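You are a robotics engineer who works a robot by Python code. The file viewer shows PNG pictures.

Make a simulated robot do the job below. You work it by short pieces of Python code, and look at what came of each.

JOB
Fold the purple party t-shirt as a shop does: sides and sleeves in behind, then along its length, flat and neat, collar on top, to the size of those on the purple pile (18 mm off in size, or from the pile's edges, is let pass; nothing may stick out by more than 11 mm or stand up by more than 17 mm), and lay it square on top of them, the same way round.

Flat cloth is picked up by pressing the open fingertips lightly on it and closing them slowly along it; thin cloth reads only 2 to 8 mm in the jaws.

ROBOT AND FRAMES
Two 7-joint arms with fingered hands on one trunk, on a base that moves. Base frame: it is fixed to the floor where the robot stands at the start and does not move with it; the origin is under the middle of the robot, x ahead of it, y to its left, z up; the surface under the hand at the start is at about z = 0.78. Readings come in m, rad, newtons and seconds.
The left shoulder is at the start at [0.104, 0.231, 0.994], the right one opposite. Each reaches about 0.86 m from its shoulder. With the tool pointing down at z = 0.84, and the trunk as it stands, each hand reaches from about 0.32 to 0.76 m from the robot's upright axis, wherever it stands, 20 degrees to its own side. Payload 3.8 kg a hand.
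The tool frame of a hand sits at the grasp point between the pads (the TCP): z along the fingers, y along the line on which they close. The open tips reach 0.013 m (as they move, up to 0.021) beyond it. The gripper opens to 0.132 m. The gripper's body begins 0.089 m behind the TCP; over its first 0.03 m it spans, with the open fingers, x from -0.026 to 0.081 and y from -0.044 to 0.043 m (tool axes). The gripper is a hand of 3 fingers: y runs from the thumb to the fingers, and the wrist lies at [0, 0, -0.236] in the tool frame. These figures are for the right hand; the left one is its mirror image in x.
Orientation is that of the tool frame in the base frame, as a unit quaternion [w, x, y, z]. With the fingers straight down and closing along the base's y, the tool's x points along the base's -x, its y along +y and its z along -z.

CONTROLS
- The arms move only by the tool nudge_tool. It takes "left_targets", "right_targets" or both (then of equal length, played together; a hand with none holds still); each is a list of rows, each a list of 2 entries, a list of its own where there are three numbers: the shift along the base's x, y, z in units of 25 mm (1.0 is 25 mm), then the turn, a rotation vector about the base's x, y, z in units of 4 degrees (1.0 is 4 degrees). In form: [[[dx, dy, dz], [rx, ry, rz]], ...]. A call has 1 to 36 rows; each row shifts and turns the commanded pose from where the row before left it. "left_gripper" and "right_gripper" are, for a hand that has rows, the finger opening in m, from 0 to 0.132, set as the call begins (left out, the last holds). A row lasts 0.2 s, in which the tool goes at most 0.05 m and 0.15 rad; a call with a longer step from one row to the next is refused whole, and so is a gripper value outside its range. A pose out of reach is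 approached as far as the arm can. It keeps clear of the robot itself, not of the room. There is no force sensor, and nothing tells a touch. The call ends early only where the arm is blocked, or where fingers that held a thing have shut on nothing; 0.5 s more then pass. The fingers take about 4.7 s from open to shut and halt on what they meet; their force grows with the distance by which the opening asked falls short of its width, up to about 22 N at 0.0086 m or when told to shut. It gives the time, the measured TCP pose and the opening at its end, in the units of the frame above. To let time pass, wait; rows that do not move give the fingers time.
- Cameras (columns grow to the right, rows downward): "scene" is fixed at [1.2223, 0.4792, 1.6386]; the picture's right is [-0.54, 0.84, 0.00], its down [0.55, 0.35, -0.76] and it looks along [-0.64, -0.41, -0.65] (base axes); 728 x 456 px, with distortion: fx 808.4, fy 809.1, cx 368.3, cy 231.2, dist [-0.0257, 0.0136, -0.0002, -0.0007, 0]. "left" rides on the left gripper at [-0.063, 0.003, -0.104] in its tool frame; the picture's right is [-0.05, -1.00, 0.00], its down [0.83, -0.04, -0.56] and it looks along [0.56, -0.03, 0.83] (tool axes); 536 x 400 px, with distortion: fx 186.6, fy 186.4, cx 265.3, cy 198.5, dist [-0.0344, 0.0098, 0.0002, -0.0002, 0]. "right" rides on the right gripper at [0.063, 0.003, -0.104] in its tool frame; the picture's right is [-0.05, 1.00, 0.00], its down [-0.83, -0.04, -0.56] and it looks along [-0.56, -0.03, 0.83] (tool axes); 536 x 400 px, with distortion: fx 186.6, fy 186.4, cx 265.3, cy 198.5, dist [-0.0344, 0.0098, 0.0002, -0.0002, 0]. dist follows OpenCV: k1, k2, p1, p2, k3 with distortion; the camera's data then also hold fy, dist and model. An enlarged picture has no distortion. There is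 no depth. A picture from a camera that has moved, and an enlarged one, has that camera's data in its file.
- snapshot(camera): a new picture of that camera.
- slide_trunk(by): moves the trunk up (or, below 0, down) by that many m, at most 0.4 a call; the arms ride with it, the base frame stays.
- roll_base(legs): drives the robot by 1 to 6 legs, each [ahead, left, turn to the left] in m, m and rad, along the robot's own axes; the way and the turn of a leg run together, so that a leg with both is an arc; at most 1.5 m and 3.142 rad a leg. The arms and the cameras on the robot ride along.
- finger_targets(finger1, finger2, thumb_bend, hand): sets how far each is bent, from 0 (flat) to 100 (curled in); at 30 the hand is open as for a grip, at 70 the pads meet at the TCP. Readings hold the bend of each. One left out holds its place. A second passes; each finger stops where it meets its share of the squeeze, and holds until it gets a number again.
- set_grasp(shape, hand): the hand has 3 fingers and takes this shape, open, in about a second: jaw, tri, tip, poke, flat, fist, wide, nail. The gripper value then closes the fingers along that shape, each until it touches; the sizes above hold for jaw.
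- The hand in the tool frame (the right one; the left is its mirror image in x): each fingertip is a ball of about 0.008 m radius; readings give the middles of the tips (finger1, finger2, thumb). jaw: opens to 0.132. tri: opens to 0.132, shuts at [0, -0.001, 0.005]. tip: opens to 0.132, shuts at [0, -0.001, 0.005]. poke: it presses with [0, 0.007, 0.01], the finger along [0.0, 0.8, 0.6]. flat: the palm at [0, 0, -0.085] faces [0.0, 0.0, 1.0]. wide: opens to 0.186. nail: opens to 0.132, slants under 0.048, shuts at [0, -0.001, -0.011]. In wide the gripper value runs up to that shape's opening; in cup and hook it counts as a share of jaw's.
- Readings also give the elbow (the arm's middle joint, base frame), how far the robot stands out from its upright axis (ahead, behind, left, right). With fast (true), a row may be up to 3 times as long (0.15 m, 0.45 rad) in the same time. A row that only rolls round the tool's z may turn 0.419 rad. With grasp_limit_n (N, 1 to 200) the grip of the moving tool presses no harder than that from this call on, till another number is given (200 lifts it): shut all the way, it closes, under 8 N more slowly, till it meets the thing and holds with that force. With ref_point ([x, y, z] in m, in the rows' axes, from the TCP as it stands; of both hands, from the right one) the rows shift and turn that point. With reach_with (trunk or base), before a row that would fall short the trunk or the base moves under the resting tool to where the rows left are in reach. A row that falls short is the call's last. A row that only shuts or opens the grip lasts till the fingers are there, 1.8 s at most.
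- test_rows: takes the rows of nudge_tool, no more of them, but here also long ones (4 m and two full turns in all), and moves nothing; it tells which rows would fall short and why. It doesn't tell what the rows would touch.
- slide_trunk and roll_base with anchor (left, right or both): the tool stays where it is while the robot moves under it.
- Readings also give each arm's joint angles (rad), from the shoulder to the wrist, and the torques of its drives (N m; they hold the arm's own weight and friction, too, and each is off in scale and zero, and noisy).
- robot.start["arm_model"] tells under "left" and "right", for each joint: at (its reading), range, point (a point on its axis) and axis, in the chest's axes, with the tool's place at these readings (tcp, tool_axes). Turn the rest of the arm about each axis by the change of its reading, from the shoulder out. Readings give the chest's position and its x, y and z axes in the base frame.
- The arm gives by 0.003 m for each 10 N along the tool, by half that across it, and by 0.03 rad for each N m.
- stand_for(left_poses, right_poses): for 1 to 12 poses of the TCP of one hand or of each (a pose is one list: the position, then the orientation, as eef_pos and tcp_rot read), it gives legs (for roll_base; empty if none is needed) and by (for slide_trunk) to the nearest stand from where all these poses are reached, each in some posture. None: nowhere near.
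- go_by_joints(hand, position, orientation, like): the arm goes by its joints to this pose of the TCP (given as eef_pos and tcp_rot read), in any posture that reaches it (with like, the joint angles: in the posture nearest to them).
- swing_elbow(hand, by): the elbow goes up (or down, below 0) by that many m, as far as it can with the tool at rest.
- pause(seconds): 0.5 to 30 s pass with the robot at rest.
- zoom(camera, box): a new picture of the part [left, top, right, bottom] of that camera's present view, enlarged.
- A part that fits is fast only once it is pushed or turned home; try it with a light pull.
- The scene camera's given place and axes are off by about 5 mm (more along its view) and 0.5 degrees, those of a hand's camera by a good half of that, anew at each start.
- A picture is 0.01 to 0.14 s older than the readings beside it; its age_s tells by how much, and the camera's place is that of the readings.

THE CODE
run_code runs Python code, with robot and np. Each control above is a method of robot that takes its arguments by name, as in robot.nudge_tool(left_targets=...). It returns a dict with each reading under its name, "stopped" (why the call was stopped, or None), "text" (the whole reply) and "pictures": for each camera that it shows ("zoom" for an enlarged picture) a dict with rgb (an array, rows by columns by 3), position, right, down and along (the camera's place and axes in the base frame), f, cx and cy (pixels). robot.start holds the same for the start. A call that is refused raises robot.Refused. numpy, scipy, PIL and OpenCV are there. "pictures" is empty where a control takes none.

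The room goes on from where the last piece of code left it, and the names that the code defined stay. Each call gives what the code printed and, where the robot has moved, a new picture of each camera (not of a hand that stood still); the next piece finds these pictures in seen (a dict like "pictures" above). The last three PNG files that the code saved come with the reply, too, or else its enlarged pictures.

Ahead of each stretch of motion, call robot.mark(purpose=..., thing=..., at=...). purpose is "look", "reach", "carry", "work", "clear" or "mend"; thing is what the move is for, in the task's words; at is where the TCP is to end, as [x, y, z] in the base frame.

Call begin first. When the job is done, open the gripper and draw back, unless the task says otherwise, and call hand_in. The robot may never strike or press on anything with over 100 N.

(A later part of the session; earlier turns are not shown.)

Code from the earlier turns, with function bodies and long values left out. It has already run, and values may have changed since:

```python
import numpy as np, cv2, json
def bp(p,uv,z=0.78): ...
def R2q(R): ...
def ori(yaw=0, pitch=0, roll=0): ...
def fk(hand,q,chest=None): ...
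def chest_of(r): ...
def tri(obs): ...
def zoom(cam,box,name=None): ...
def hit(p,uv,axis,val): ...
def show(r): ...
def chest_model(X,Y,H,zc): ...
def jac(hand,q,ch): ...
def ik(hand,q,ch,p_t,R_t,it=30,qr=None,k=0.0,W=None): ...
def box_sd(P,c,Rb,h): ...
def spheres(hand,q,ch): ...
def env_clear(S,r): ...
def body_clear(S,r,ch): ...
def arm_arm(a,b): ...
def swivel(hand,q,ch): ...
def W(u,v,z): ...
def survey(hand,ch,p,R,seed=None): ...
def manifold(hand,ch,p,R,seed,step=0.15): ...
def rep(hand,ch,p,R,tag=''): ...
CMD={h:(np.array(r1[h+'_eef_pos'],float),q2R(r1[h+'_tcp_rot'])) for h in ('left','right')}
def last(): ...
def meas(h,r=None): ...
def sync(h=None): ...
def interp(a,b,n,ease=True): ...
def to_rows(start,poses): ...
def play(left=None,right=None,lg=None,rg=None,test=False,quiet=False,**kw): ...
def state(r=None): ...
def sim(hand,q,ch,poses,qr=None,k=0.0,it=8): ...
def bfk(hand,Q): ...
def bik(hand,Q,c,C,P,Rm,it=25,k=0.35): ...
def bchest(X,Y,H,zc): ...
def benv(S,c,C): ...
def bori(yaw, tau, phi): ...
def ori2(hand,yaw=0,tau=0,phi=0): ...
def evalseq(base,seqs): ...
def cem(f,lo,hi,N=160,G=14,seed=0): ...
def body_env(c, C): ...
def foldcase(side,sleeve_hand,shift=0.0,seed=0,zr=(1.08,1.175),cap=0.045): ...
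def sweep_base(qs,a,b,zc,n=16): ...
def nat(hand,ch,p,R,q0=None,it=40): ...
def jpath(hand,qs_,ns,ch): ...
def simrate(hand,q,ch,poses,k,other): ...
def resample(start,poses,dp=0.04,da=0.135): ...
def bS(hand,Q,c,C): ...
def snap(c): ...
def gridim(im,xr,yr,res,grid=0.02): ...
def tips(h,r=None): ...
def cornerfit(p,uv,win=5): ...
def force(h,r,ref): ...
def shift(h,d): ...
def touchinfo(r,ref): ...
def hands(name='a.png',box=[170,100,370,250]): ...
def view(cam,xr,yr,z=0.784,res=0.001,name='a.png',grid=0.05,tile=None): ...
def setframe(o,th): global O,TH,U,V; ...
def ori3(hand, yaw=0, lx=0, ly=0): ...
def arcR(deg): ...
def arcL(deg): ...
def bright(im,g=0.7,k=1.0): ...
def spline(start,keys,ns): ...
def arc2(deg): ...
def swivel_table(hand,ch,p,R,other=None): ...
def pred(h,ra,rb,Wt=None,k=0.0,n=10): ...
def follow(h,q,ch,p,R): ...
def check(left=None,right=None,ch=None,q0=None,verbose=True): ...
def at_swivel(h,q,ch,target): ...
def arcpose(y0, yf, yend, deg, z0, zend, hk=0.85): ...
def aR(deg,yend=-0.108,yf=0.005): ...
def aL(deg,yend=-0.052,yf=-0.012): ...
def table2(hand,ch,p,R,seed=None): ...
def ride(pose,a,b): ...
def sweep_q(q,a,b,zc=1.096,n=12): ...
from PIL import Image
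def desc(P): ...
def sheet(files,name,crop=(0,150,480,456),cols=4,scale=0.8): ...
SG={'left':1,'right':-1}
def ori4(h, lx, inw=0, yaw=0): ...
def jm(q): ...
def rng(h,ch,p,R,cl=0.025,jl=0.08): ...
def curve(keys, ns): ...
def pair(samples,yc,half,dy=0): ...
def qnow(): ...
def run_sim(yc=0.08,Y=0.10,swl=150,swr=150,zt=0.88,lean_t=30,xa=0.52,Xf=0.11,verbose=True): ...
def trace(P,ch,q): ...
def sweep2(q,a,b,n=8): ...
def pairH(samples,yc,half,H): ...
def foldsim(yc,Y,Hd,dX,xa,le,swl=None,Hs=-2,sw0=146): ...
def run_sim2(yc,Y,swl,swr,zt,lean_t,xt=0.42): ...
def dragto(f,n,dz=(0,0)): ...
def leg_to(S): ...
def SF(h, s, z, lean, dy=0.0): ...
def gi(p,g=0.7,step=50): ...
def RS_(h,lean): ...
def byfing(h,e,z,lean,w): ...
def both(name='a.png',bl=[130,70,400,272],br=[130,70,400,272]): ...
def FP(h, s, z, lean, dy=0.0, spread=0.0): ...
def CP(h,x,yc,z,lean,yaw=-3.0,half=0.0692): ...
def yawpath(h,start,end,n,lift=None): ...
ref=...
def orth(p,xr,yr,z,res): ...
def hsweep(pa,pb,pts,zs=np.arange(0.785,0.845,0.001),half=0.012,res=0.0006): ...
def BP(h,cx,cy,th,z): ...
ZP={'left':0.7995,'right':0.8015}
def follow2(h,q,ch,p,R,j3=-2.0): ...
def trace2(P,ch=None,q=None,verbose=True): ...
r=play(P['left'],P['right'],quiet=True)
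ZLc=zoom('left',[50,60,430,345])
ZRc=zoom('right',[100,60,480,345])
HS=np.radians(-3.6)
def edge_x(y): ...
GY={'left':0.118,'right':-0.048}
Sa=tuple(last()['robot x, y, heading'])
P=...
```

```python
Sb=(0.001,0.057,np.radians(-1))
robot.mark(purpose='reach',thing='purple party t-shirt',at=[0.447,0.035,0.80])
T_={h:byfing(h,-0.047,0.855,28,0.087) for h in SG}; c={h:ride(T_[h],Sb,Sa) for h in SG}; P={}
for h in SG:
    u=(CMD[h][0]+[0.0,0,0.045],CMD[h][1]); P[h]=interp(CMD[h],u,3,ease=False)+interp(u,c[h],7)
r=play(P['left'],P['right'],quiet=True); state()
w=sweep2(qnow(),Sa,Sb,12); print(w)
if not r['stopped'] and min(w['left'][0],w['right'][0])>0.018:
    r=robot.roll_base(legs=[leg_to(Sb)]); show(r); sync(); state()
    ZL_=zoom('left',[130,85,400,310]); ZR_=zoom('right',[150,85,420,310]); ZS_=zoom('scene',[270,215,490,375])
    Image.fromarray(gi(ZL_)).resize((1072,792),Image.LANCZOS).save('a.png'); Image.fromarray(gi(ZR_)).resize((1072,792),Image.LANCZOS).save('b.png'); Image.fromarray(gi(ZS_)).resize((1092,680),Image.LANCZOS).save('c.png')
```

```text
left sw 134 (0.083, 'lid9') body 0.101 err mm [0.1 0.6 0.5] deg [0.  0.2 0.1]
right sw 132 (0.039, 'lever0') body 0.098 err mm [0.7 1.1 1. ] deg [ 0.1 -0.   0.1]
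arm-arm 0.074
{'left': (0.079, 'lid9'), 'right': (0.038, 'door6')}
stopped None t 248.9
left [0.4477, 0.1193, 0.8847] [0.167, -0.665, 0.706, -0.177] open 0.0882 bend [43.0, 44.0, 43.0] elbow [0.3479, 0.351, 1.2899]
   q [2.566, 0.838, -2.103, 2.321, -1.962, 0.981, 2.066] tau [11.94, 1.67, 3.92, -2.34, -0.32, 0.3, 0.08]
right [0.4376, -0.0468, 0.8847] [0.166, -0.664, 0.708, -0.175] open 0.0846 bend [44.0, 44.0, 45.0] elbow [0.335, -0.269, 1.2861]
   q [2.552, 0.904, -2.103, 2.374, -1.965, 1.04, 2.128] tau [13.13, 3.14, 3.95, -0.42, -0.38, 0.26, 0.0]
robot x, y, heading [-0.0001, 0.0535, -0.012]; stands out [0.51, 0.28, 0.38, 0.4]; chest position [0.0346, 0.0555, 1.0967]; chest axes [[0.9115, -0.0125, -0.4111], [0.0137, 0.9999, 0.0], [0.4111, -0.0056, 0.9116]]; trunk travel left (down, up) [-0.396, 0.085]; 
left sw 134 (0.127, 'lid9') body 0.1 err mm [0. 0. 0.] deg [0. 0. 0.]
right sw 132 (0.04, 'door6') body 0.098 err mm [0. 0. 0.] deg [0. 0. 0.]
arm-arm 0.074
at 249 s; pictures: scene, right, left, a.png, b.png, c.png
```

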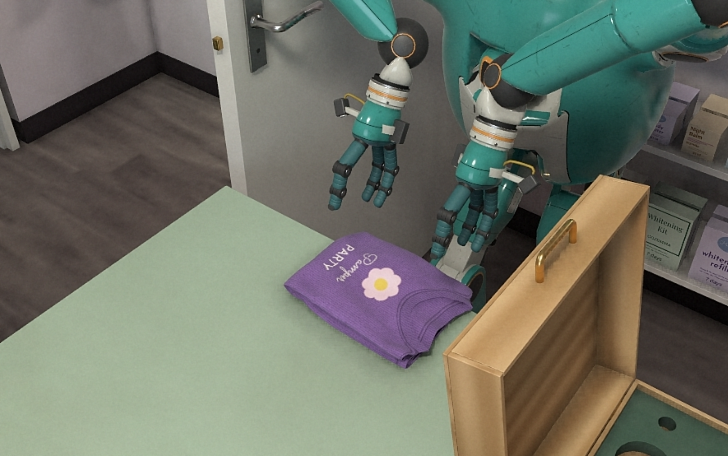

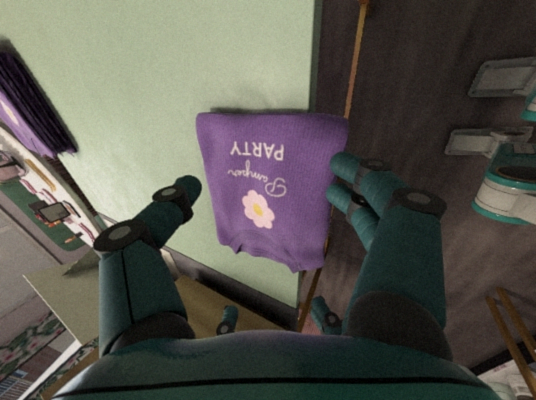

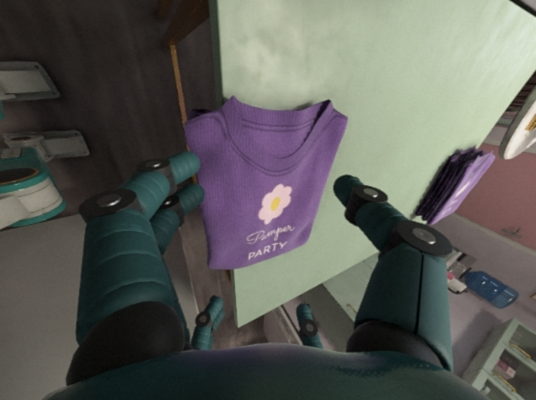

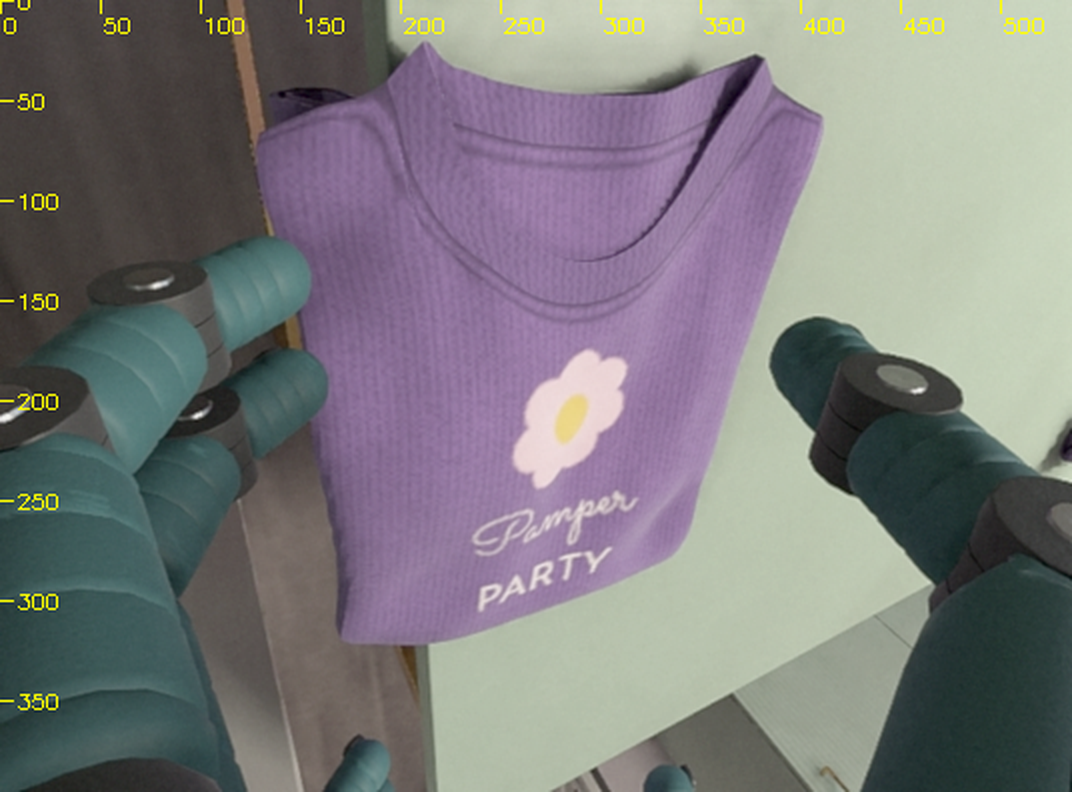

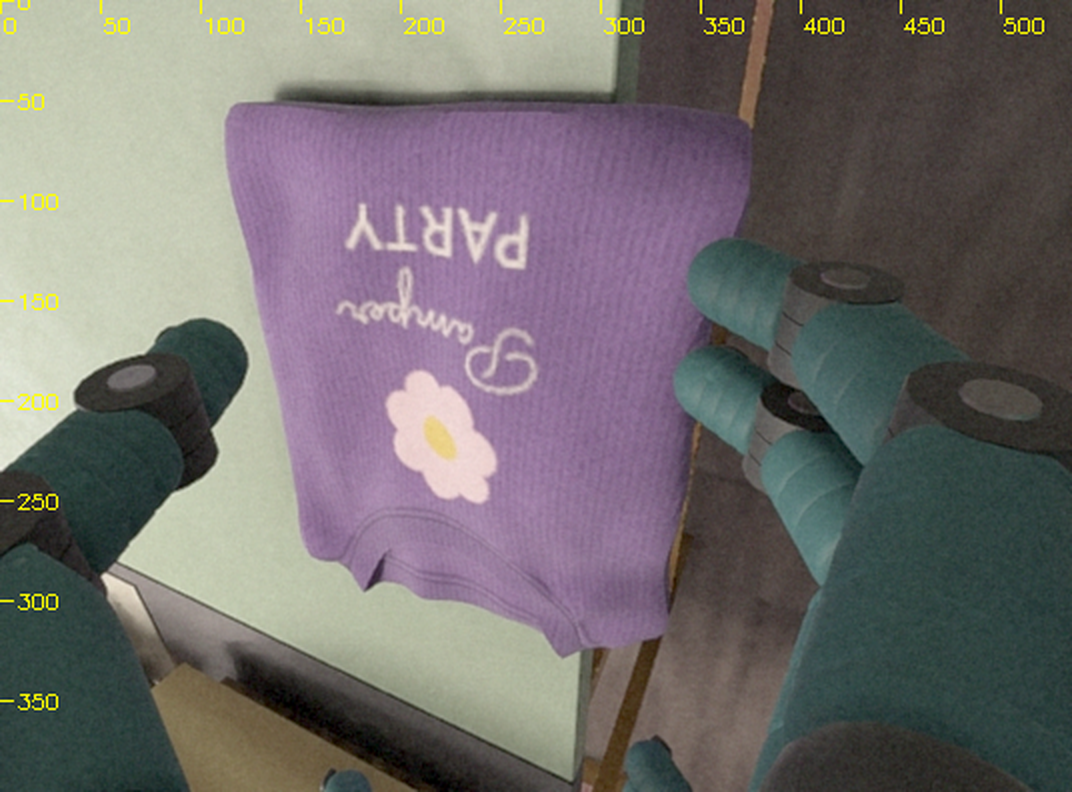

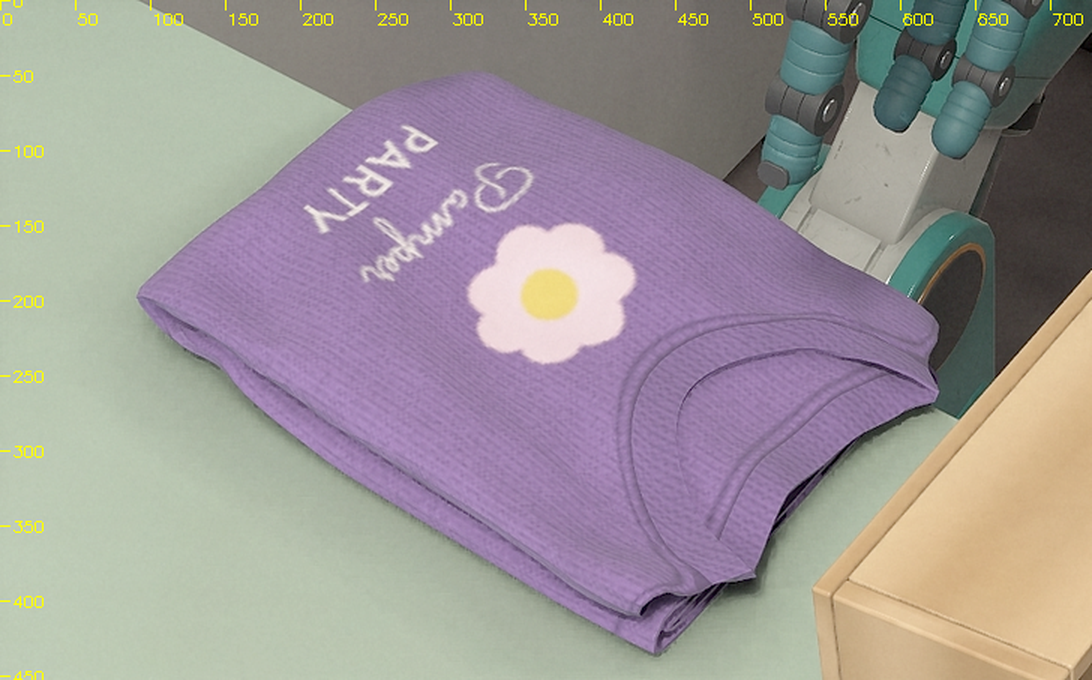

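```python
F={'near tip':((213,21),(283,328),(625,263)),'far tip':((379,28),(184,295),(503,385)),'near shoulder':((129,71),(332,317),(624,215)),'far shoulder':((411,59),(153,275),(427,408)),
   'flower':((286,209),(220,218),(366,196)),'P foot':((240,305),(262,107),(291,93)),'Y foot':((299,285),(180,103),(203,138)),'fold near':((171,319),(374,62),(326,50)),'fold far':((340,275),(115,55),(92,196))}
for k_,(ul,ur,us) in F.items():
    o=[('LR',tri([(ZL_,ul),(ZR_,ur)])),('LS',tri([(ZL_,ul),(ZS_,us)])),('RS',tri([(ZR_,ur),(ZS_,us)]))]
    print(k_,[(n_,x[0].round(4).tolist(),x[1][0]) for n_,x in o])
for z_ in (0.745,0.755,0.765,0.775,0.785): print('hem corner if z',z_,bp(ZL_,[(135,47)],z_).round(4))
print('edge L',bp(ZL_,[(193,3),(195,38),(214,326),(219,392)],0.781).round(4)); print('edge R',bp(ZR_,[(308,3),(307,45),(290,330),(286,388)],0.782).round(4))
print('hem far',bp(ZS_,[(439,437)],0.784).round(4),'bottom far edge',bp(ZS_,[(160,268),(230,322),(330,382)],0.784).round(4))
```

```text
near tip [('LR', [0.4591, 0.1651, 0.797], 0.0031), ('LS', [0.463, 0.1657, 0.7944], 0.0011), ('RS', [0.4587, 0.167, 0.7928], 0.0024)]
far tip [('LR', [0.566, 0.1566, 0.8072], 0.0018), ('LS', [0.573, 0.1566, 0.8023], 0.0011), ('RS', [0.5701, 0.1594, 0.802], 0.0031)]
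near shoulder [('LR', [0.4162, 0.1427, 0.7831], 0.0019), ('LS', [0.4182, 0.1431, 0.7791], 0.0014), ('RS', [0.4161, 0.1452, 0.7794], 0.002)]
far shoulder [('LR', [0.599, 0.1358, 0.8107], 0.001), ('LS', [0.6069, 0.1348, 0.8052], 0.0009), ('RS', [0.605, 0.1383, 0.8059], 0.0033)]
flower [('LR', [0.5019, 0.0378, 0.8083], 0.0014), ('LS', [0.5042, 0.0368, 0.8073], 0.0005), ('RS', [0.5025, 0.0377, 0.8062], 0.0015)]
P foot [('LR', [0.4591, -0.0517, 0.8087], 0.0005), ('LS', [0.4591, -0.0408, 0.8117], 0.0043), ('RS', [0.4583, -0.0458, 0.803], 0.005)]
Y foot [('LR', [0.5162, -0.0531, 0.8128], 0.0018), ('LS', [0.5187, -0.0554, 0.8123], 0.0), ('RS', [0.5167, -0.0544, 0.8108], 0.002)]
fold near [('LR', [0.404, -0.0694, 0.7808], 0.0007), ('LS', [0.4034, -0.0532, 0.7919], 0.001), ('RS', [0.4001, -0.0637, 0.7823], 0.0074)]
fold far [('LR', [0.576, -0.0815, 0.802], 0.003), ('LS', [0.5789, -0.0833, 0.8036], 0.0005), ('RS', [0.5753, -0.0836, 0.8001], 0.0025)]
hem corner if z 0.745 [[0.4286 0.1476 0.745 ]]
hem corner if z 0.755 [[0.4273 0.1492 0.755 ]]
hem corner if z 0.765 [[0.426  0.1509 0.765 ]]
hem corner if z 0.775 [[0.4248 0.1525 0.775 ]]
hem corner if z 0.785 [[0.4235 0.1541 0.785 ]]
edge L [[ 0.4578  0.172   0.781 ]
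 [ 0.4566  0.1553  0.781 ]
 [ 0.4402 -0.1065  0.781 ]
 [ 0.4325 -0.2408  0.781 ]]
edge R [[ 0.4406 -0.0997  0.782 ]
 [ 0.4408 -0.0795  0.782 ]
 [ 0.4544  0.1853  0.782 ]
 [ 0.4611  0.3029  0.782 ]]
hem far [[0.6036 0.1411 0.784 ]] bottom far edge [[ 0.5862 -0.0359  0.784 ]
 [ 0.5973  0.0155  0.784 ]
 [ 0.6031  0.0789  0.784 ]]
at 249 s; pictures: none, as the robot has not moved
```

```python
GY={'left':0.119,'right':-0.046}; EX={'left':0.4540,'right':0.4428}
K=curve([(-0.047,0.855,28,0.087),(-0.066,0.785,42,0.10),(-0.054,0.735,50,0.105),(-0.012,0.733,51,0.105)],[4,3,4])
P={h:[byfing(h,*s) for s in K] for h in SG}
q=check(P['left'],P['right']); t=play(P['left'],P['right'],test=True)
if 'every row is in reach' in t['text']:
    r=play(P['left'],P['right'],lg=0.105,rg=0.105,quiet=True); ref=r; state()
    for h in SG: print(h,tips(h).round(4))
    ZL_=zoom('left',[110,90,360,280]); ZR_=zoom('right',[180,90,430,280])
    Image.fromarray(gi(ZL_,0.55)).resize((1072,792),Image.LANCZOS).save('a.png'); Image.fromarray(gi(ZR_,0.55)).resize((1072,792),Image.LANCZOS).save('b.png')
```

```text
clear {'left': (0.04, 'table16@10'), 'right': (0.041, 'table16@10')} arm-arm (0.073, 0) body (0.033, 4) ikerr {'left': 0.0, 'right': 0.0} step [0.018 0.063] 
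  q end [ 2.22  0.52 -2.28  2.26 -2.7   1.42  2.63] 137 [ 2.21  0.53 -2.3   2.31 -2.66  1.48  2.7 ] 137
every row is in reach
left fingertips at the last pose, as now bent (base frame): [[0.448, 0.131, 0.739], [0.447, 0.108, 0.739], [0.513, 0.115, 0.822]]
right fingertips at the last pose, as now bent (base frame): [[0.437, -0.057, 0.74], [0.438, -0.034, 0.74], [0.502, -0.049, 0.822]]
left sw 128 (0.023, 'lid6') body 0.08 err mm [ 0.4  0.1 -0.2] deg [-0.1  0.2  0. ]
right sw 129 (0.041, 'table16') body 0.074 err mm [ 0.3  0.6 -0.4] deg [-0.1 -0.  -0.2]
arm-arm 0.073
left [[0.4442 0.1318 0.7336]
 [0.4424 0.1082 0.7327]
 [0.5195 0.1153 0.8283]]
right [[ 0.4306 -0.0573  0.7325]
 [ 0.4324 -0.0328  0.7329]
 [ 0.5071 -0.0502  0.828 ]]
at 252 s; pictures: scene, right, left, a.png, b.png
```

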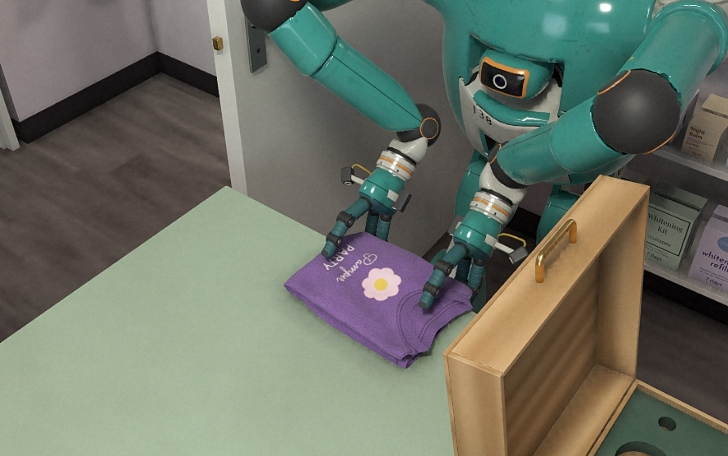

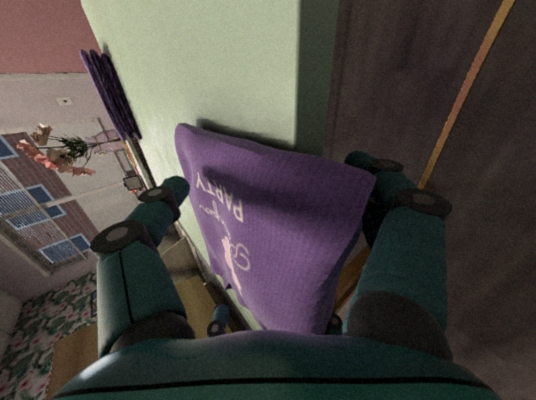

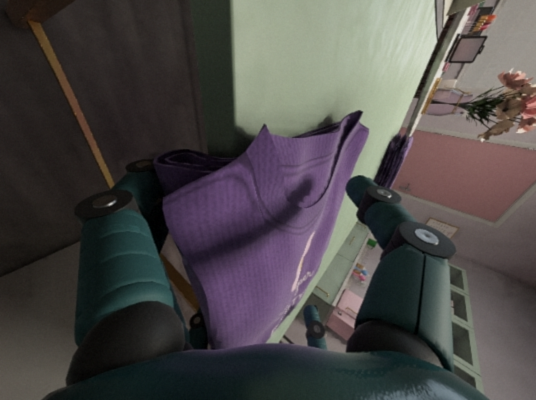

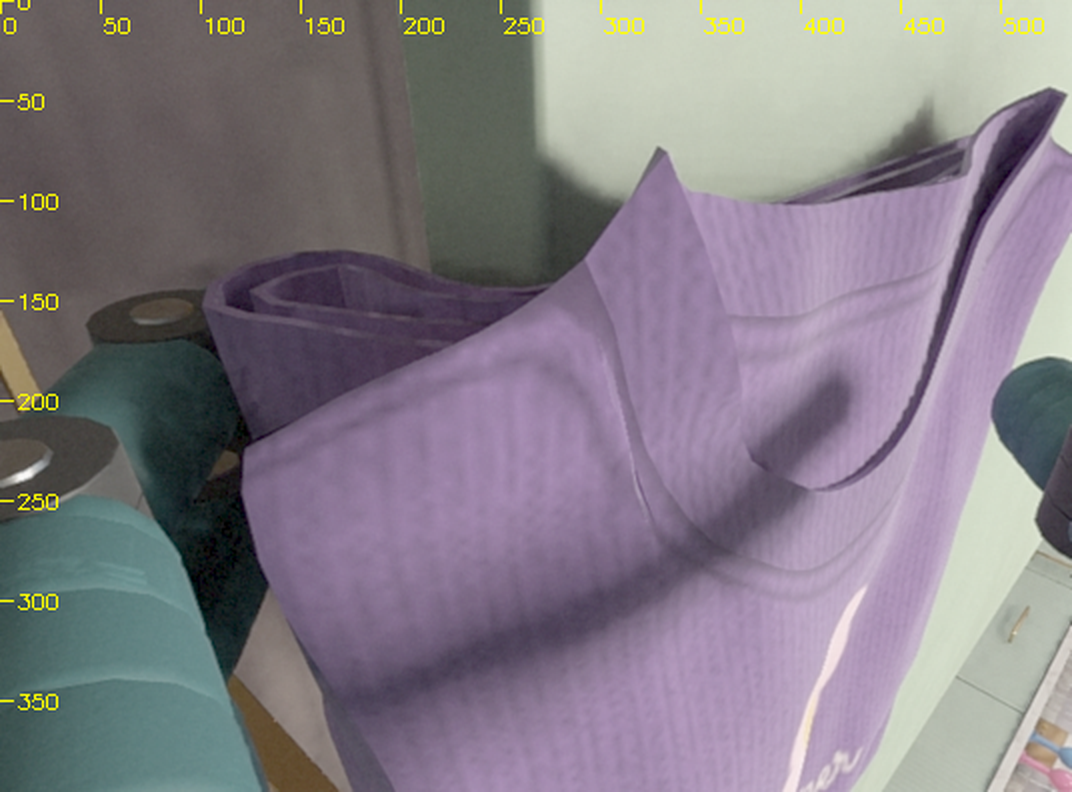

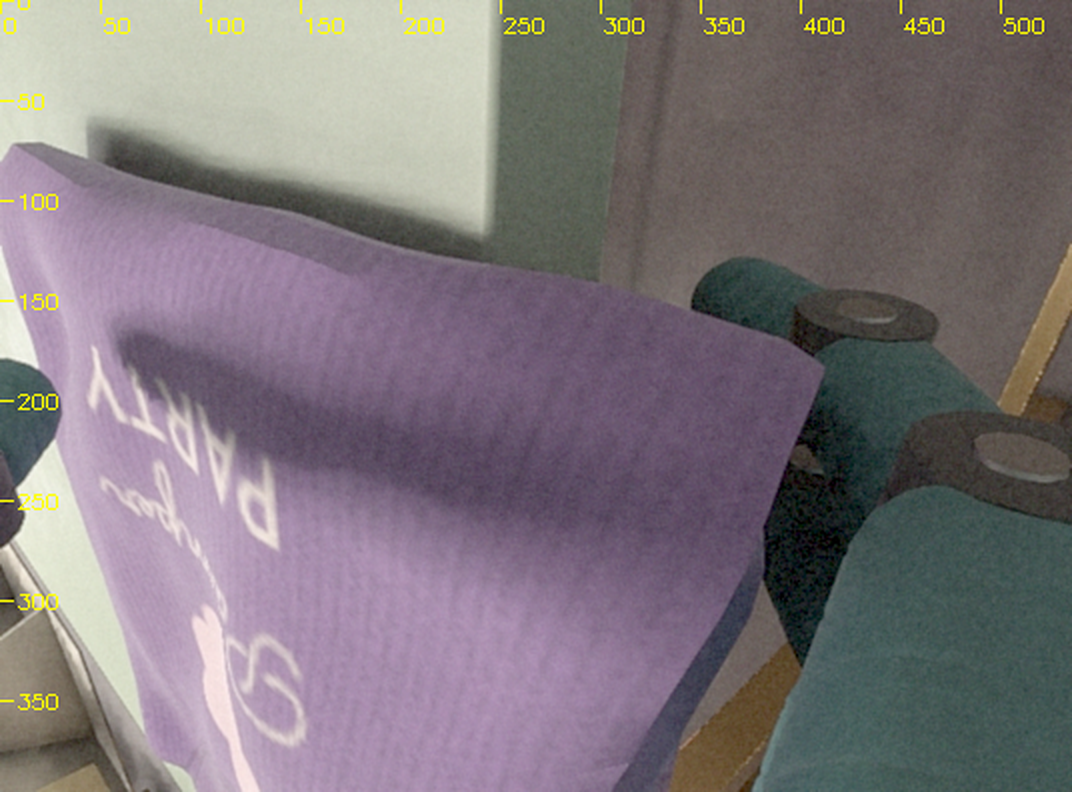

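```python
def onplane(p,uv,axis,val):
    a_=bp(p,[uv],0.70)[0]; o=np.array(p['position']); t_=(val-o[axis])/(a_[axis]-o[axis]); return o+t_*(a_-o)
for uv in [(102,148),(130,133),(165,126),(200,134),(230,143),(275,143)]: print(uv,onplane(ZL_,uv,1,0.150).round(4))
print('shoulder',onplane(ZL_,(123,225),1,0.143).round(4))
for uv in [(411,184),(390,168),(340,151),(290,139),(240,131)]: print('R',uv,onplane(ZR_,uv,1,-0.073).round(4))
print('knuckles L',[onplane(ZL_,uv,1,0.1318+0.009).round(4) for uv in [(80,155),(8,229)]])
print('knuckles R',[onplane(ZR_,uv,1,-0.0573-0.009).round(4) for uv in [(433,155),(511,228)]])
```

```text
(102, 148) [0.4252 0.15   0.7603]
(130, 133) [0.4331 0.15   0.7571]
(165, 126) [0.4407 0.15   0.7593]
(200, 134) [0.4434 0.15   0.7697]
(230, 143) [0.4448 0.15   0.7789]
(275, 143) [0.4513 0.15   0.7865]
shoulder [0.4176 0.143  0.7799]
R (411, 184) [ 0.4015 -0.073   0.7814]
R (390, 168) [ 0.4073 -0.073   0.777 ]
R (340, 151) [ 0.4192 -0.073   0.7746]
R (290, 139) [ 0.4324 -0.073   0.7743]
R (240, 131) [ 0.4466 -0.073   0.7765]
knuckles L [array([0.4266, 0.1408, 0.7382]), array([0.4038, 0.1408, 0.761 ])]
knuckles R [array([ 0.4102, -0.0663,  0.7485]), array([ 0.3879, -0.0663,  0.7736])]
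at 252 s; pictures: none, as the robot has not moved
```

```python
KL=curve([(-0.012,0.733,51),(-0.012,0.750,51),(-0.021,0.768,52),(-0.024,0.774,52),(-0.011,0.775,53)],[2,3,2,4])
KR=curve([(-0.012,0.733,51),(-0.012,0.750,51),(-0.014,0.768,52),(-0.014,0.773,52),(-0.012,0.775,53)],[2,3,2,4])
ws=np.maximum(0.05,0.104-0.0054*np.arange(1,12))
P={'left':[byfing('left',*s,w_) for s,w_ in zip(KL,ws)],'right':[byfing('right',*s,w_) for s,w_ in zip(KR,ws)]}
q=check(P['left'],P['right']); t=play(P['left'],P['right'],test=True)
if 'every row is in reach' in t['text']:
    r=play(P['left'],P['right'],lg=0.05,rg=0.05,quiet=True); touchinfo(r,ref); state()
    for h in SG: print(h,tips(h).round(4))
    ZL_=zoom('left',[130,90,380,280]); ZR_=zoom('right',[160,90,410,280])
    Image.fromarray(gi(ZL_,0.55)).resize((1072,792),Image.LANCZOS).save('a.png'); Image.fromarray(gi(ZR_,0.55)).resize((1072,792),Image.LANCZOS).save('b.png'); ZS_=zoom('scene',[270,215,490,375],'c.png')
```

```text
clear {'left': (0.027, 'lid6@0'), 'right': (0.048, 'table16@0')} arm-arm (0.073, 0) body (0.047, 7) ikerr {'left': 0.0, 'right': 0.0} step [0.007 0.008] 
  q end [ 2.15  0.59 -2.17  2.36 -2.72  1.58  2.54] 127 [ 2.14  0.6  -2.19  2.4  -2.67  1.65  2.62] 127
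every row is in reach
left fingertips at the last pose, as now bent (base frame): [[0.429, 0.133, 0.752], [0.427, 0.109, 0.752], [0.5, 0.116, 0.851]]
right fingertips at the last pose, as now bent (base frame): [[0.414, -0.056, 0.753], [0.417, -0.032, 0.753], [0.487, -0.048, 0.85]]
   left z 0.8038 err [-0.1  0.7 -0.6] F [-0.3 -0.4 -0.2] tips z [4.7 5.4 3.8] open 0.0502
   right z 0.8039 err [-0.2  0.5 -0.5] F [ 1.3  0.2 -1.5] tips z [5.1 5.5 4. ] open 0.05
left sw 127 (0.028, 'lid6') body 0.055 err mm [-0.1  0.7 -0.6] deg [ 0.2 -0.   0. ]
right sw 127 (0.068, 'table16') body 0.048 err mm [-0.2  0.5 -0.5] deg [-0.2 -0.2 -0.3]
arm-arm 0.072
left [[0.4435 0.1324 0.7747]
 [0.4429 0.1088 0.7745]
 [0.4819 0.1172 0.8283]]
right [[ 0.4305 -0.056   0.775 ]
 [ 0.4313 -0.0329  0.7732]
 [ 0.4702 -0.0467  0.8289]]
at 254 s; pictures: scene, right, left, a.png, b.png, c.png
```

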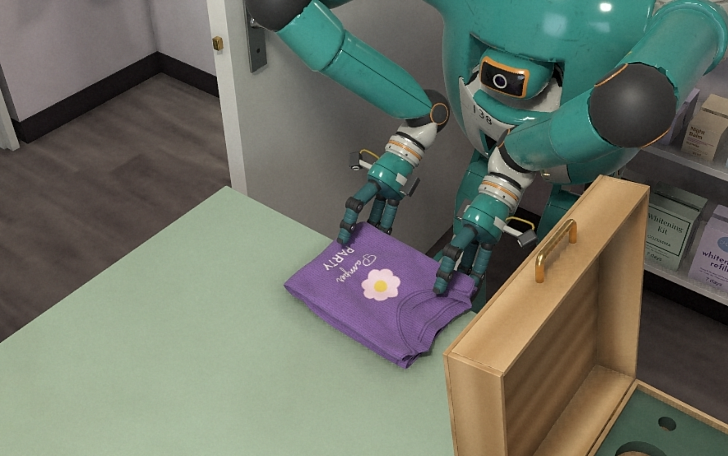

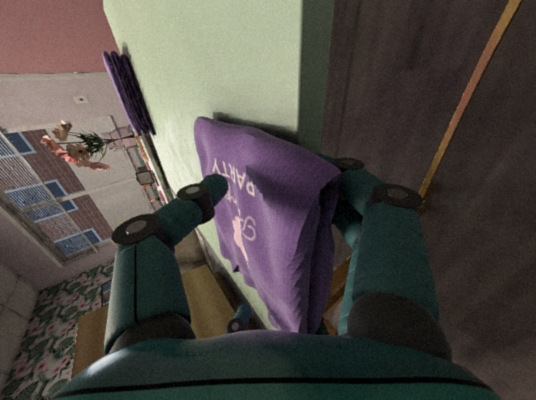

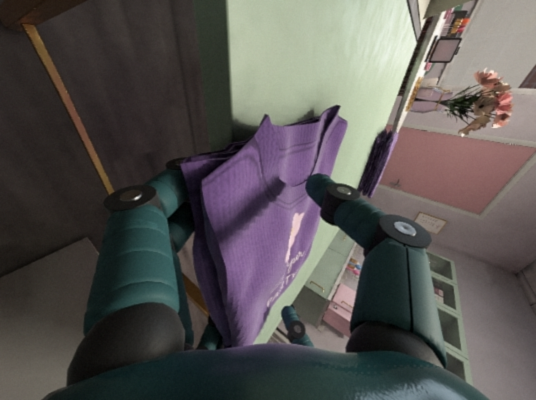

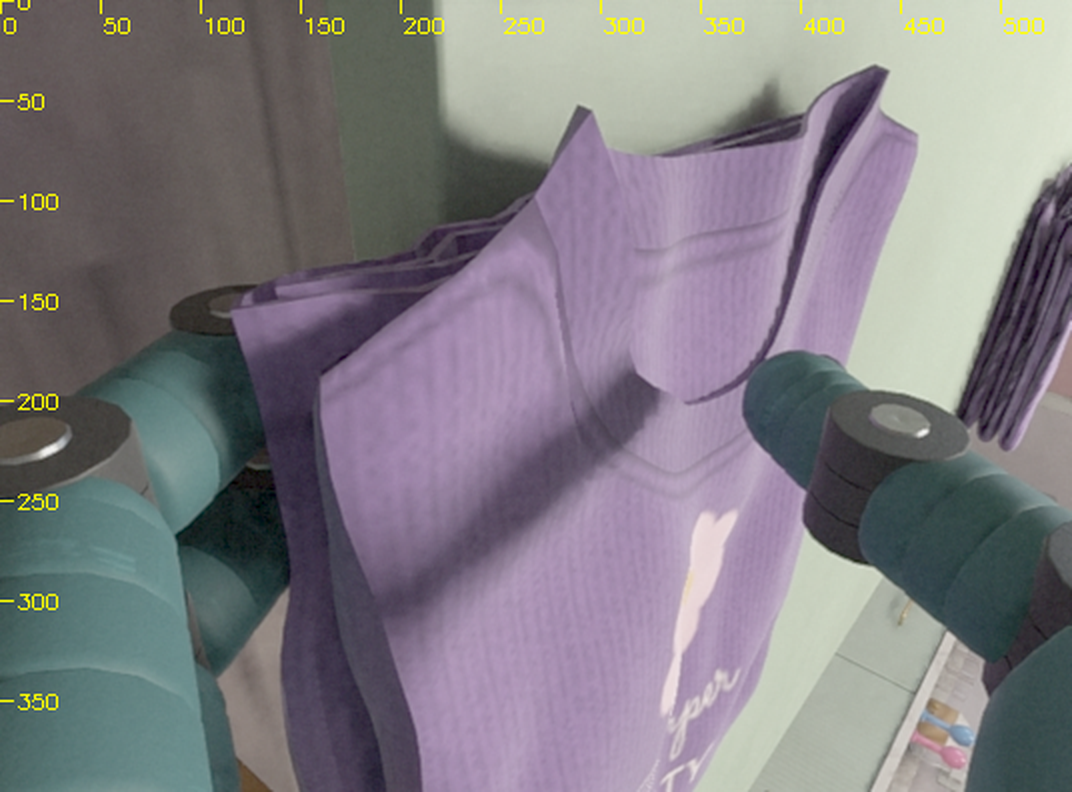

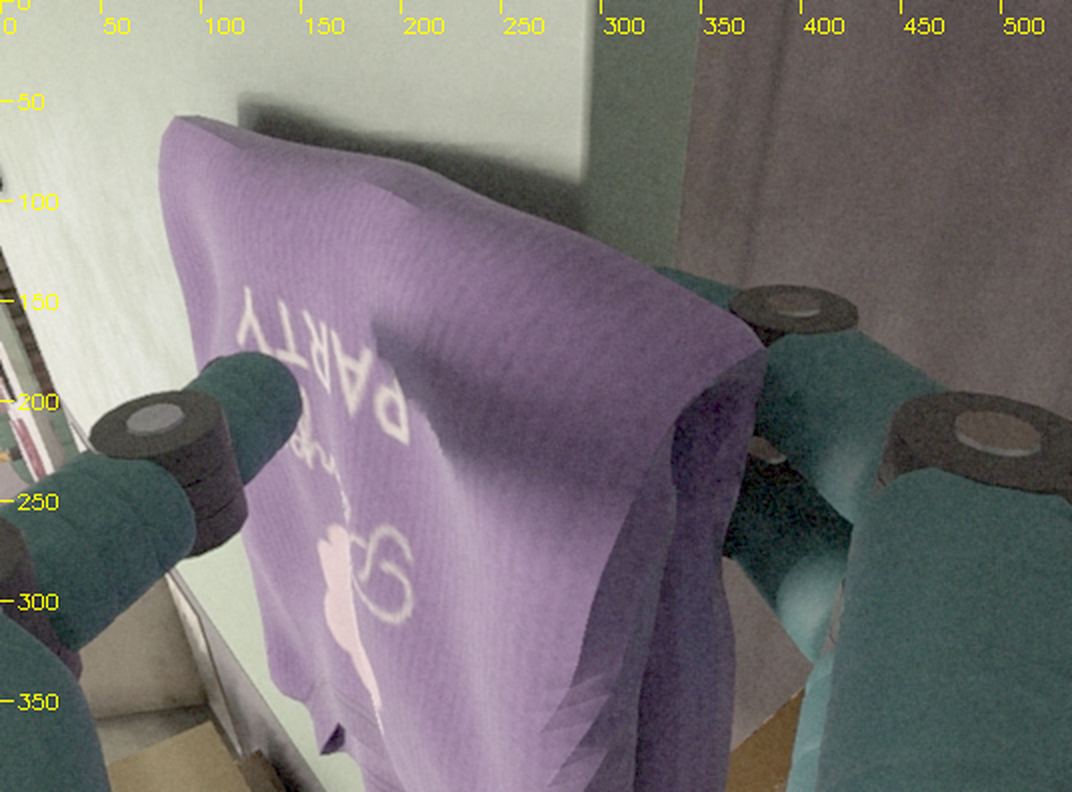

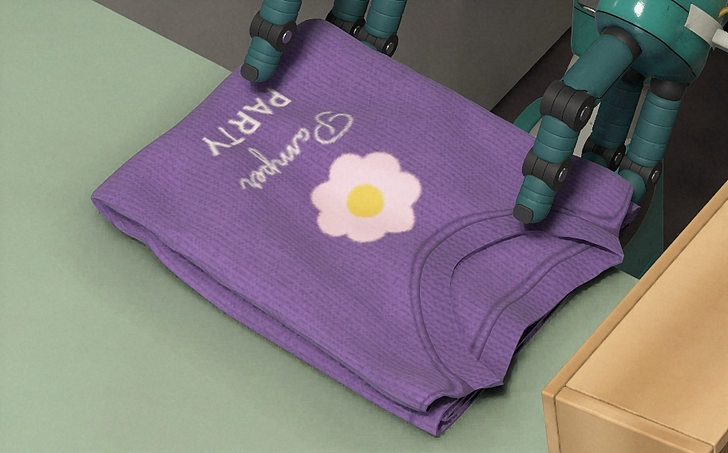

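```python
for uv in [(116,155),(140,136),(210,120),(240,110),(265,98)]: print(uv,onplane(ZL_,uv,1,0.150).round(4))
print('shoulder',onplane(ZL_,(160,188),1,0.143).round(4),tri([(ZL_,(160,188)),(ZS_,(633,185))]))
print('hem corner',tri([(ZL_,(116,155)),(ZS_,(641,206))]))
for uv in [(383,175),(330,137),(290,115),(200,80)]: print('R',uv,onplane(ZR_,uv,1,-0.071).round(4))
print('R top edge',[onplane(ZR_,uv,1,y_).round(4) for uv,y_ in [((338,210),-0.06),((310,260),-0.04)]])
```

```text
(116, 155) [0.4153 0.15   0.7891]
(140, 136) [0.4247 0.15   0.7845]
(210, 120) [0.4422 0.15   0.7899]
(240, 110) [0.4525 0.15   0.7909]
(265, 98) [0.4648 0.15   0.7897]
shoulder [0.419  0.143  0.7972] (array([0.41636825, 0.1463448 , 0.80127567]), [0.0006, 0.0006])
hem corner (array([0.41548794, 0.15115416, 0.78836218]), [0.0014, 0.0014])
R (383, 175) [ 0.3952 -0.071   0.8022]
R (330, 137) [ 0.4178 -0.071   0.7908]
R (290, 115) [ 0.4406 -0.071   0.782 ]
R (200, 80) [ 0.5217 -0.071   0.762 ]
R top edge [array([ 0.4046, -0.06  ,  0.8028]), array([ 0.4143, -0.04  ,  0.8007])]
at 254 s; pictures: none, as the robot has not moved
```

```python
n=12; ws=np.maximum(0.002,0.05-0.0054*np.arange(1,n+1)); zs=np.minimum(0.793,0.775+0.0028*np.arange(1,n+1))
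P={h:[byfing(h,(-0.011 if h=='left' else -0.012),z_,53,w_) for z_,w_ in zip(zs,ws)] for h in SG}
q=check(P['left'],P['right']); t=play(P['left'],P['right'],test=True)
if 'every row is in reach' in t['text']:
    r=play(P['left'],P['right'],lg=0.0,rg=0.0,quiet=True,grasp_limit_n=12); touchinfo(r,ref); state()
    for h in SG: print(h,r[h+'_fingertips'],tips(h).round(4).tolist())
    _=both(bl=[150,90,400,280],br=[140,90,390,280]); ZS_=zoom('scene',[270,205,490,375],'c.png')
```

```text
clear {'left': (0.024, 'lid6@10'), 'right': (0.068, 'lever1@0')} arm-arm (0.073, 0) body (0.036, 7) ikerr {'left': 0.0, 'right': 0.0} step [0.003 0.   ] 
  q end [ 2.13  0.57 -2.17  2.39 -2.72  1.63  2.56] 126 [ 2.12  0.57 -2.18  2.42 -2.67  1.71  2.65] 126
every row is in reach
left fingertips at the last pose, as now bent (base frame): [[0.43, 0.133, 0.773], [0.428, 0.109, 0.773], [0.469, 0.118, 0.827]]
right fingertips at the last pose, as now bent (base frame): [[0.416, -0.056, 0.773], [0.418, -0.032, 0.772], [0.457, -0.047, 0.827]]
   left z 0.8028 err [ 0.5  0.3 -0.4] F [ 0.7 -0.6  0.6] tips z [3.7 4.5 2.6] open 0.0092
   right z 0.8028 err [ 1.2  0.3 -0.4] F [ 1.9  0.7 -0.6] tips z [4.4 3.7 2.9] open 0.008
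left sw 126 (0.025, 'lid6') body 0.043 err mm [ 0.5  0.3 -0.4] deg [ 0.2 -0.   0. ]
right sw 126 (0.068, 'lever1') body 0.036 err mm [ 1.2  0.3 -0.4] deg [-0.1 -0.2 -0.1]
arm-arm 0.072
left [[-0.0126, 0.0209, 0.0037], [0.0118, 0.0208, 0.0045], [-0.0002, 0.0003, 0.0026]] [[0.4361, 0.1332, 0.7839], [0.4353, 0.1088, 0.7834], [0.4468, 0.12, 0.801]]
right [[0.0109, 0.0183, 0.0044], [-0.0121, 0.0193, 0.0037], [-0.0006, -0.0034, 0.0029]] [[0.4253, -0.0554, 0.7855], [0.4256, -0.0324, 0.7851], [0.4378, -0.0447, 0.8038]]
at 257 s; pictures: scene, right, left, a.png, c.png
```

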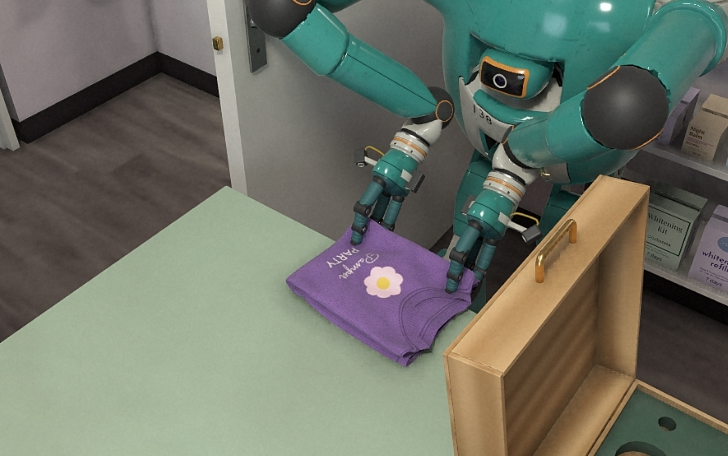

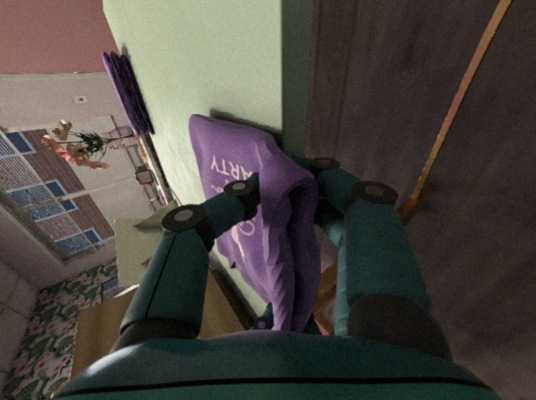

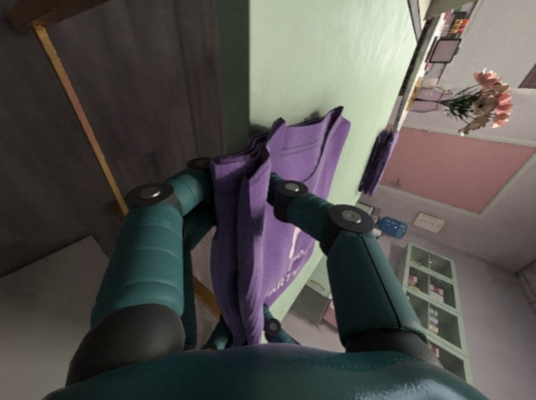

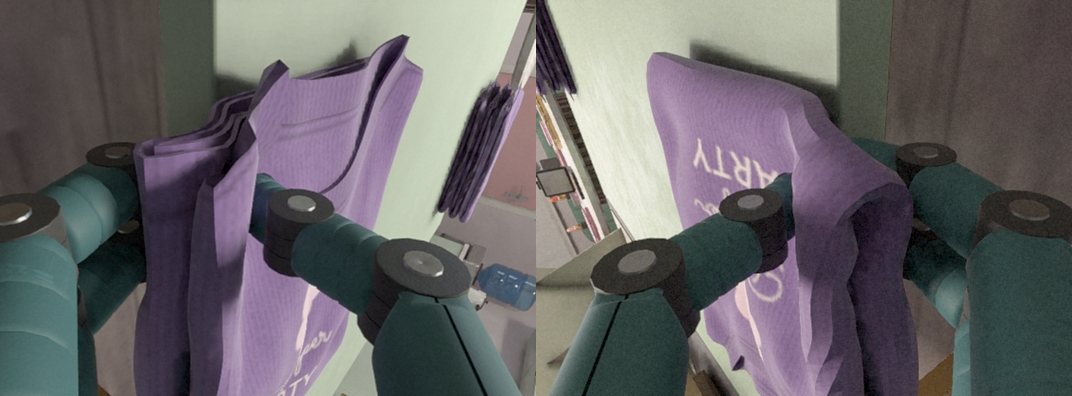

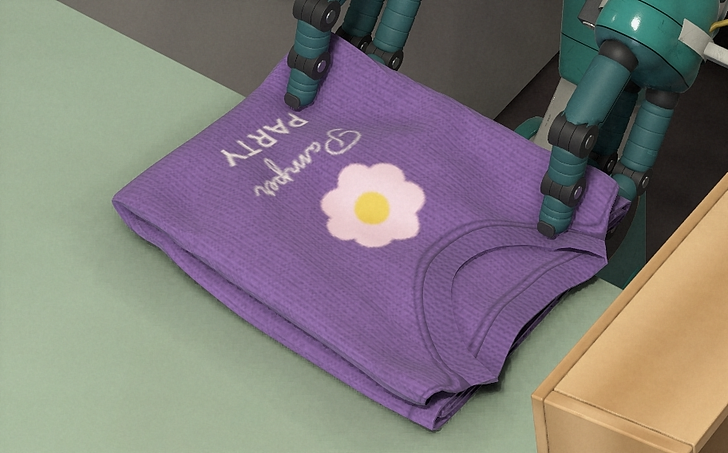

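```python
G1={h:CMD[h] for h in SG}; print(G1['left'][0],G1['right'][0]); HALF2=0.5*np.linalg.norm(G1['left'][0]-G1['right'][0]); print(HALF2)
def DP(h,x,yc,z,lean,yaw=-3.6): return CP(h,x,yc,z,lean,yaw,HALF2+0.001)
for Y,Hd in [(-0.02,-1.5),(-0.03,-2),(-0.03,-4),(-0.02,-5),(-0.04,-2),(-0.01,-6)]:
    ch_=chest_model(0.317,Y,np.radians(Hd),1.096); o=[]
    for h in SG:
        sh=fk(h,last()[h+'_joint angles'],ch_)[2][1]
        best=[]
        for lean,z_ in ((70,0.99),(80,0.98),(60,0.87)):
            p_,R_=DP(h,1.2,-0.131,z_,lean,-1.5); wv=p_-R_.apply([0,0,0.236])-sh; best.append(round(1.2+np.sqrt(0.612**2-wv[1]**2-wv[2]**2)-wv[0],3))
        o.append((h,best,env_clear(np.array([sh,sh]),np.array([0.075,0.075]))))
    print(Y,Hd,o)
x0=0.5*(G1['left'][0]+G1['right'][0]); print(x0)
for keys in ([(x0[0],x0[1],x0[2],53),(0.455,0.040,0.86,42),(0.485,0.043,0.93,36),(0.55,0.040,0.99,42),(0.66,0.03,1.02,58)],
             [(x0[0],x0[1],x0[2],53),(0.462,0.040,0.86,42),(0.505,0.043,0.925,40),(0.57,0.040,0.985,45),(0.68,0.03,1.02,60)]):
    K=curve(keys,[4,4,4,5]); P={h:[DP(h,*s) for s in K] for h in SG}; q=check(P['left'],P['right']); q=trace2(P)
    Sa=tuple(last()['robot x, y, heading']); Sm=(0.24,0.015,-0.03); Sc=(0.317,-0.025,np.radians(-3.5)); print(sweep2(q,Sa,Sm),sweep2(q,Sm,Sc))
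    print([ride(P[h][-1],Sa,Sc)[0].round(3) for h in SG])
```

```text
[0.44444206 0.11960133 0.80319679] [ 0.43224403 -0.04533587  0.80319679]
0.08269382523391954
-0.02 -1.5 [('left', [np.float64(1.182), np.float64(1.188), np.float64(1.153)], (0.038, 'lid0')), ('right', [np.float64(1.228), np.float64(1.233), np.float64(1.2)], (0.048, 'door0'))]
-0.03 -2 [('left', [np.float64(1.189), np.float64(1.194), np.float64(1.16)], (0.046, 'lid0')), ('right', [np.float64(1.225), np.float64(1.23), np.float64(1.197)], (0.038, 'door0'))]
-0.03 -4 [('left', [np.float64(1.199), np.float64(1.204), np.float64(1.169)], (0.045, 'lid0')), ('right', [np.float64(1.216), np.float64(1.222), np.float64(1.188)], (0.032, 'door0'))]
-0.02 -5 [('left', [np.float64(1.199), np.float64(1.204), np.float64(1.17)], (0.036, 'lid0')), ('right', [np.float64(1.213), np.float64(1.218), np.float64(1.185)], (0.039, 'door0'))]
-0.04 -2 [('left', [np.float64(1.193), np.float64(1.199), np.float64(1.164)], (0.054, 'lid0')), ('right', [np.float64(1.224), np.float64(1.229), np.float64(1.196)], (0.029, 'door0'))]
-0.01 -6 [('left', [np.float64(1.199), np.float64(1.204), np.float64(1.17)], (0.027, 'lid0')), ('right', [np.float64(1.209), np.float64(1.215), np.float64(1.181)], (0.039, 'lever0'))]
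[0.43834304 0.03713273 0.80319679]
clear {'left': (0.042, 'lid6@0'), 'right': (0.015, 'door6@10')} arm-arm (0.075, 0) body (0.041, 0) ikerr {'left': 0.0, 'right': 0.0} step [0.025 0.07 ] 
  q end [ 2.51  0.89 -2.03  1.87 -2.29  0.99  1.84] 129 [ 2.5   0.95 -2.01  1.92 -2.28  1.09  1.88] 127
{'left': (0.019, 'lid6@0'), 'right': (-0.006, 'door6@10')} body 0.041 aa 0.075 ik 0.0000 sw [118, 116] [ 2.35  0.94 -1.81  1.87 -2.32  1.11  1.72] [ 2.31  1.   -1.77  1.93 -2.33  1.22  1.75]
{'left': (0.019, 'lid2'), 'right': (0.002, 'door6')} {'left': (0.01, 'lidhandle4'), 'right': (0.026, 'lever0')}
[array([0.985, 0.002, 1.02 ]), array([ 0.966, -0.164,  1.02 ])]
clear {'left': (0.044, 'lid6@0'), 'right': (0.021, 'door6@10')} arm-arm (0.075, 0) body (0.043, 0) ikerr {'left': 0.0, 'right': 0.0} step [0.025 0.067] 
  q end [ 2.49  0.87 -2.04  1.81 -2.33  0.96  1.86] 130 [ 2.48  0.92 -2.03  1.86 -2.33  1.06  1.89] 128
{'left': (0.02, 'lid6@0'), 'right': (-0.002, 'door6@10')} body 0.043 aa 0.075 ik 0.0000 sw [119, 116] [ 2.33  0.92 -1.82  1.81 -2.37  1.07  1.73] [ 2.3   0.97 -1.79  1.87 -2.38  1.18  1.75]
{'left': (0.017, 'lid2'), 'right': (0.009, 'door6')} {'left': (0.008, 'lidhandle4'), 'right': (0.026, 'lever0')}
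[array([1.005, 0.001, 1.02 ]), array([ 0.986, -0.165,  1.02 ])]
at 257 s; pictures: none, as the robot has not moved
```

```python
ch=chest_of(last())
for swl,swr in [(None,None),(138,142)]:
  for keys in ([(x0[0],x0[1],x0[2],53),(0.462,0.040,0.86,40),(0.52,0.046,0.925,32),(0.60,0.045,0.975,38),(0.72,0.03,1.01,58)],
             [(x0[0],x0[1],x0[2],53),(0.462,0.044,0.86,36),(0.52,0.056,0.925,22),(0.60,0.052,0.975,30),(0.74,0.03,1.01,58)]):
    q0=qnow()
    if swl: q0={'left':at_swivel('left',q0['left'],ch,swl),'right':at_swivel('right',q0['right'],ch,swr)}
    K=curve(keys,[4,4,4,6]); P={h:[DP(h,*s) for s in K] for h in SG}; print('==',swl,keys[2]); q=check(P['left'],P['right'],ch,q0)
    Sm=(0.24,0.015,-0.03); Sc=(0.317,-0.04,np.radians(-4.5)); print(sweep2(q,Sa,Sm),sweep2(q,Sm,Sc))
    print([ride(P[h][-1],Sa,Sc)[0].round(3) for h in SG])
```

```text
== None (0.52, 0.046, 0.925, 32)
clear {'left': (0.043, 'lid6@0'), 'right': (0.026, 'door6@8')} arm-arm (0.075, 0) body (0.042, 0) ikerr {'left': 0.0, 'right': 0.0} step [0.024 0.075] 
  q end [ 2.44  0.81 -2.04  1.61 -2.25  0.85  1.74] 130 [ 2.43  0.86 -2.03  1.67 -2.26  0.95  1.78] 129
{'left': (0.03, 'lid2'), 'right': (0.029, 'lever0')} {'left': (0.03, 'lid2'), 'right': (0.022, 'door0')}
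[array([ 1.045, -0.028,  1.01 ]), array([ 1.024, -0.194,  1.01 ])]
== None (0.52, 0.056, 0.925, 22)
clear {'left': (0.045, 'lid6@0'), 'right': (0.032, 'door6@6')} arm-arm (0.075, 0) body (0.043, 0) ikerr {'left': 0.0, 'right': 0.0} step [0.026 0.106] 
  q end [ 2.44  0.77 -2.08  1.52 -2.2   0.78  1.7 ] 133 [ 2.42  0.83 -2.04  1.58 -2.23  0.9   1.73] 130
{'left': (0.031, 'lid2'), 'right': (0.029, 'lever0')} {'left': (0.031, 'lid2'), 'right': (0.022, 'door0')}
[array([ 1.065, -0.03 ,  1.01 ]), array([ 1.043, -0.196,  1.01 ])]
== 138 (0.52, 0.046, 0.925, 32)
clear {'left': (0.082, 'lid7@0'), 'right': (0.073, 'lever0@0')} arm-arm (0.075, 0) body (0.042, 0) ikerr {'left': 0.0, 'right': 0.0} step [0.024 0.075] 
  q end [ 2.6   0.71 -2.3   1.61 -2.2   0.69  1.91] 145 [ 2.64  0.72 -2.37  1.66 -2.19  0.74  1.99] 148
{'left': (0.05, 'lid2'), 'right': (0.032, 'lever0')} {'left': (0.05, 'lid2'), 'right': (0.022, 'door0')}
[array([ 1.045, -0.028,  1.01 ]), array([ 1.024, -0.194,  1.01 ])]
== 138 (0.52, 0.056, 0.925, 22)
clear {'left': (0.076, 'lid17@11'), 'right': (0.073, 'lever0@0')} arm-arm (0.075, 0) body (0.043, 0) ikerr {'left': 0.0, 'right': 0.0} step [0.026 0.106] 
  q end [ 2.61  0.64 -2.39  1.51 -2.14  0.6   1.9 ] 150 [ 2.63  0.67 -2.41  1.57 -2.14  0.67  1.96] 151
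{'left': (0.054, 'lid2'), 'right': (0.031, 'lever0')} {'left': (0.054, 'lid2'), 'right': (0.022, 'door0')}
[array([ 1.065, -0.03 ,  1.01 ]), array([ 1.043, -0.196,  1.01 ])]
at 257 s; pictures: none, as the robot has not moved
```

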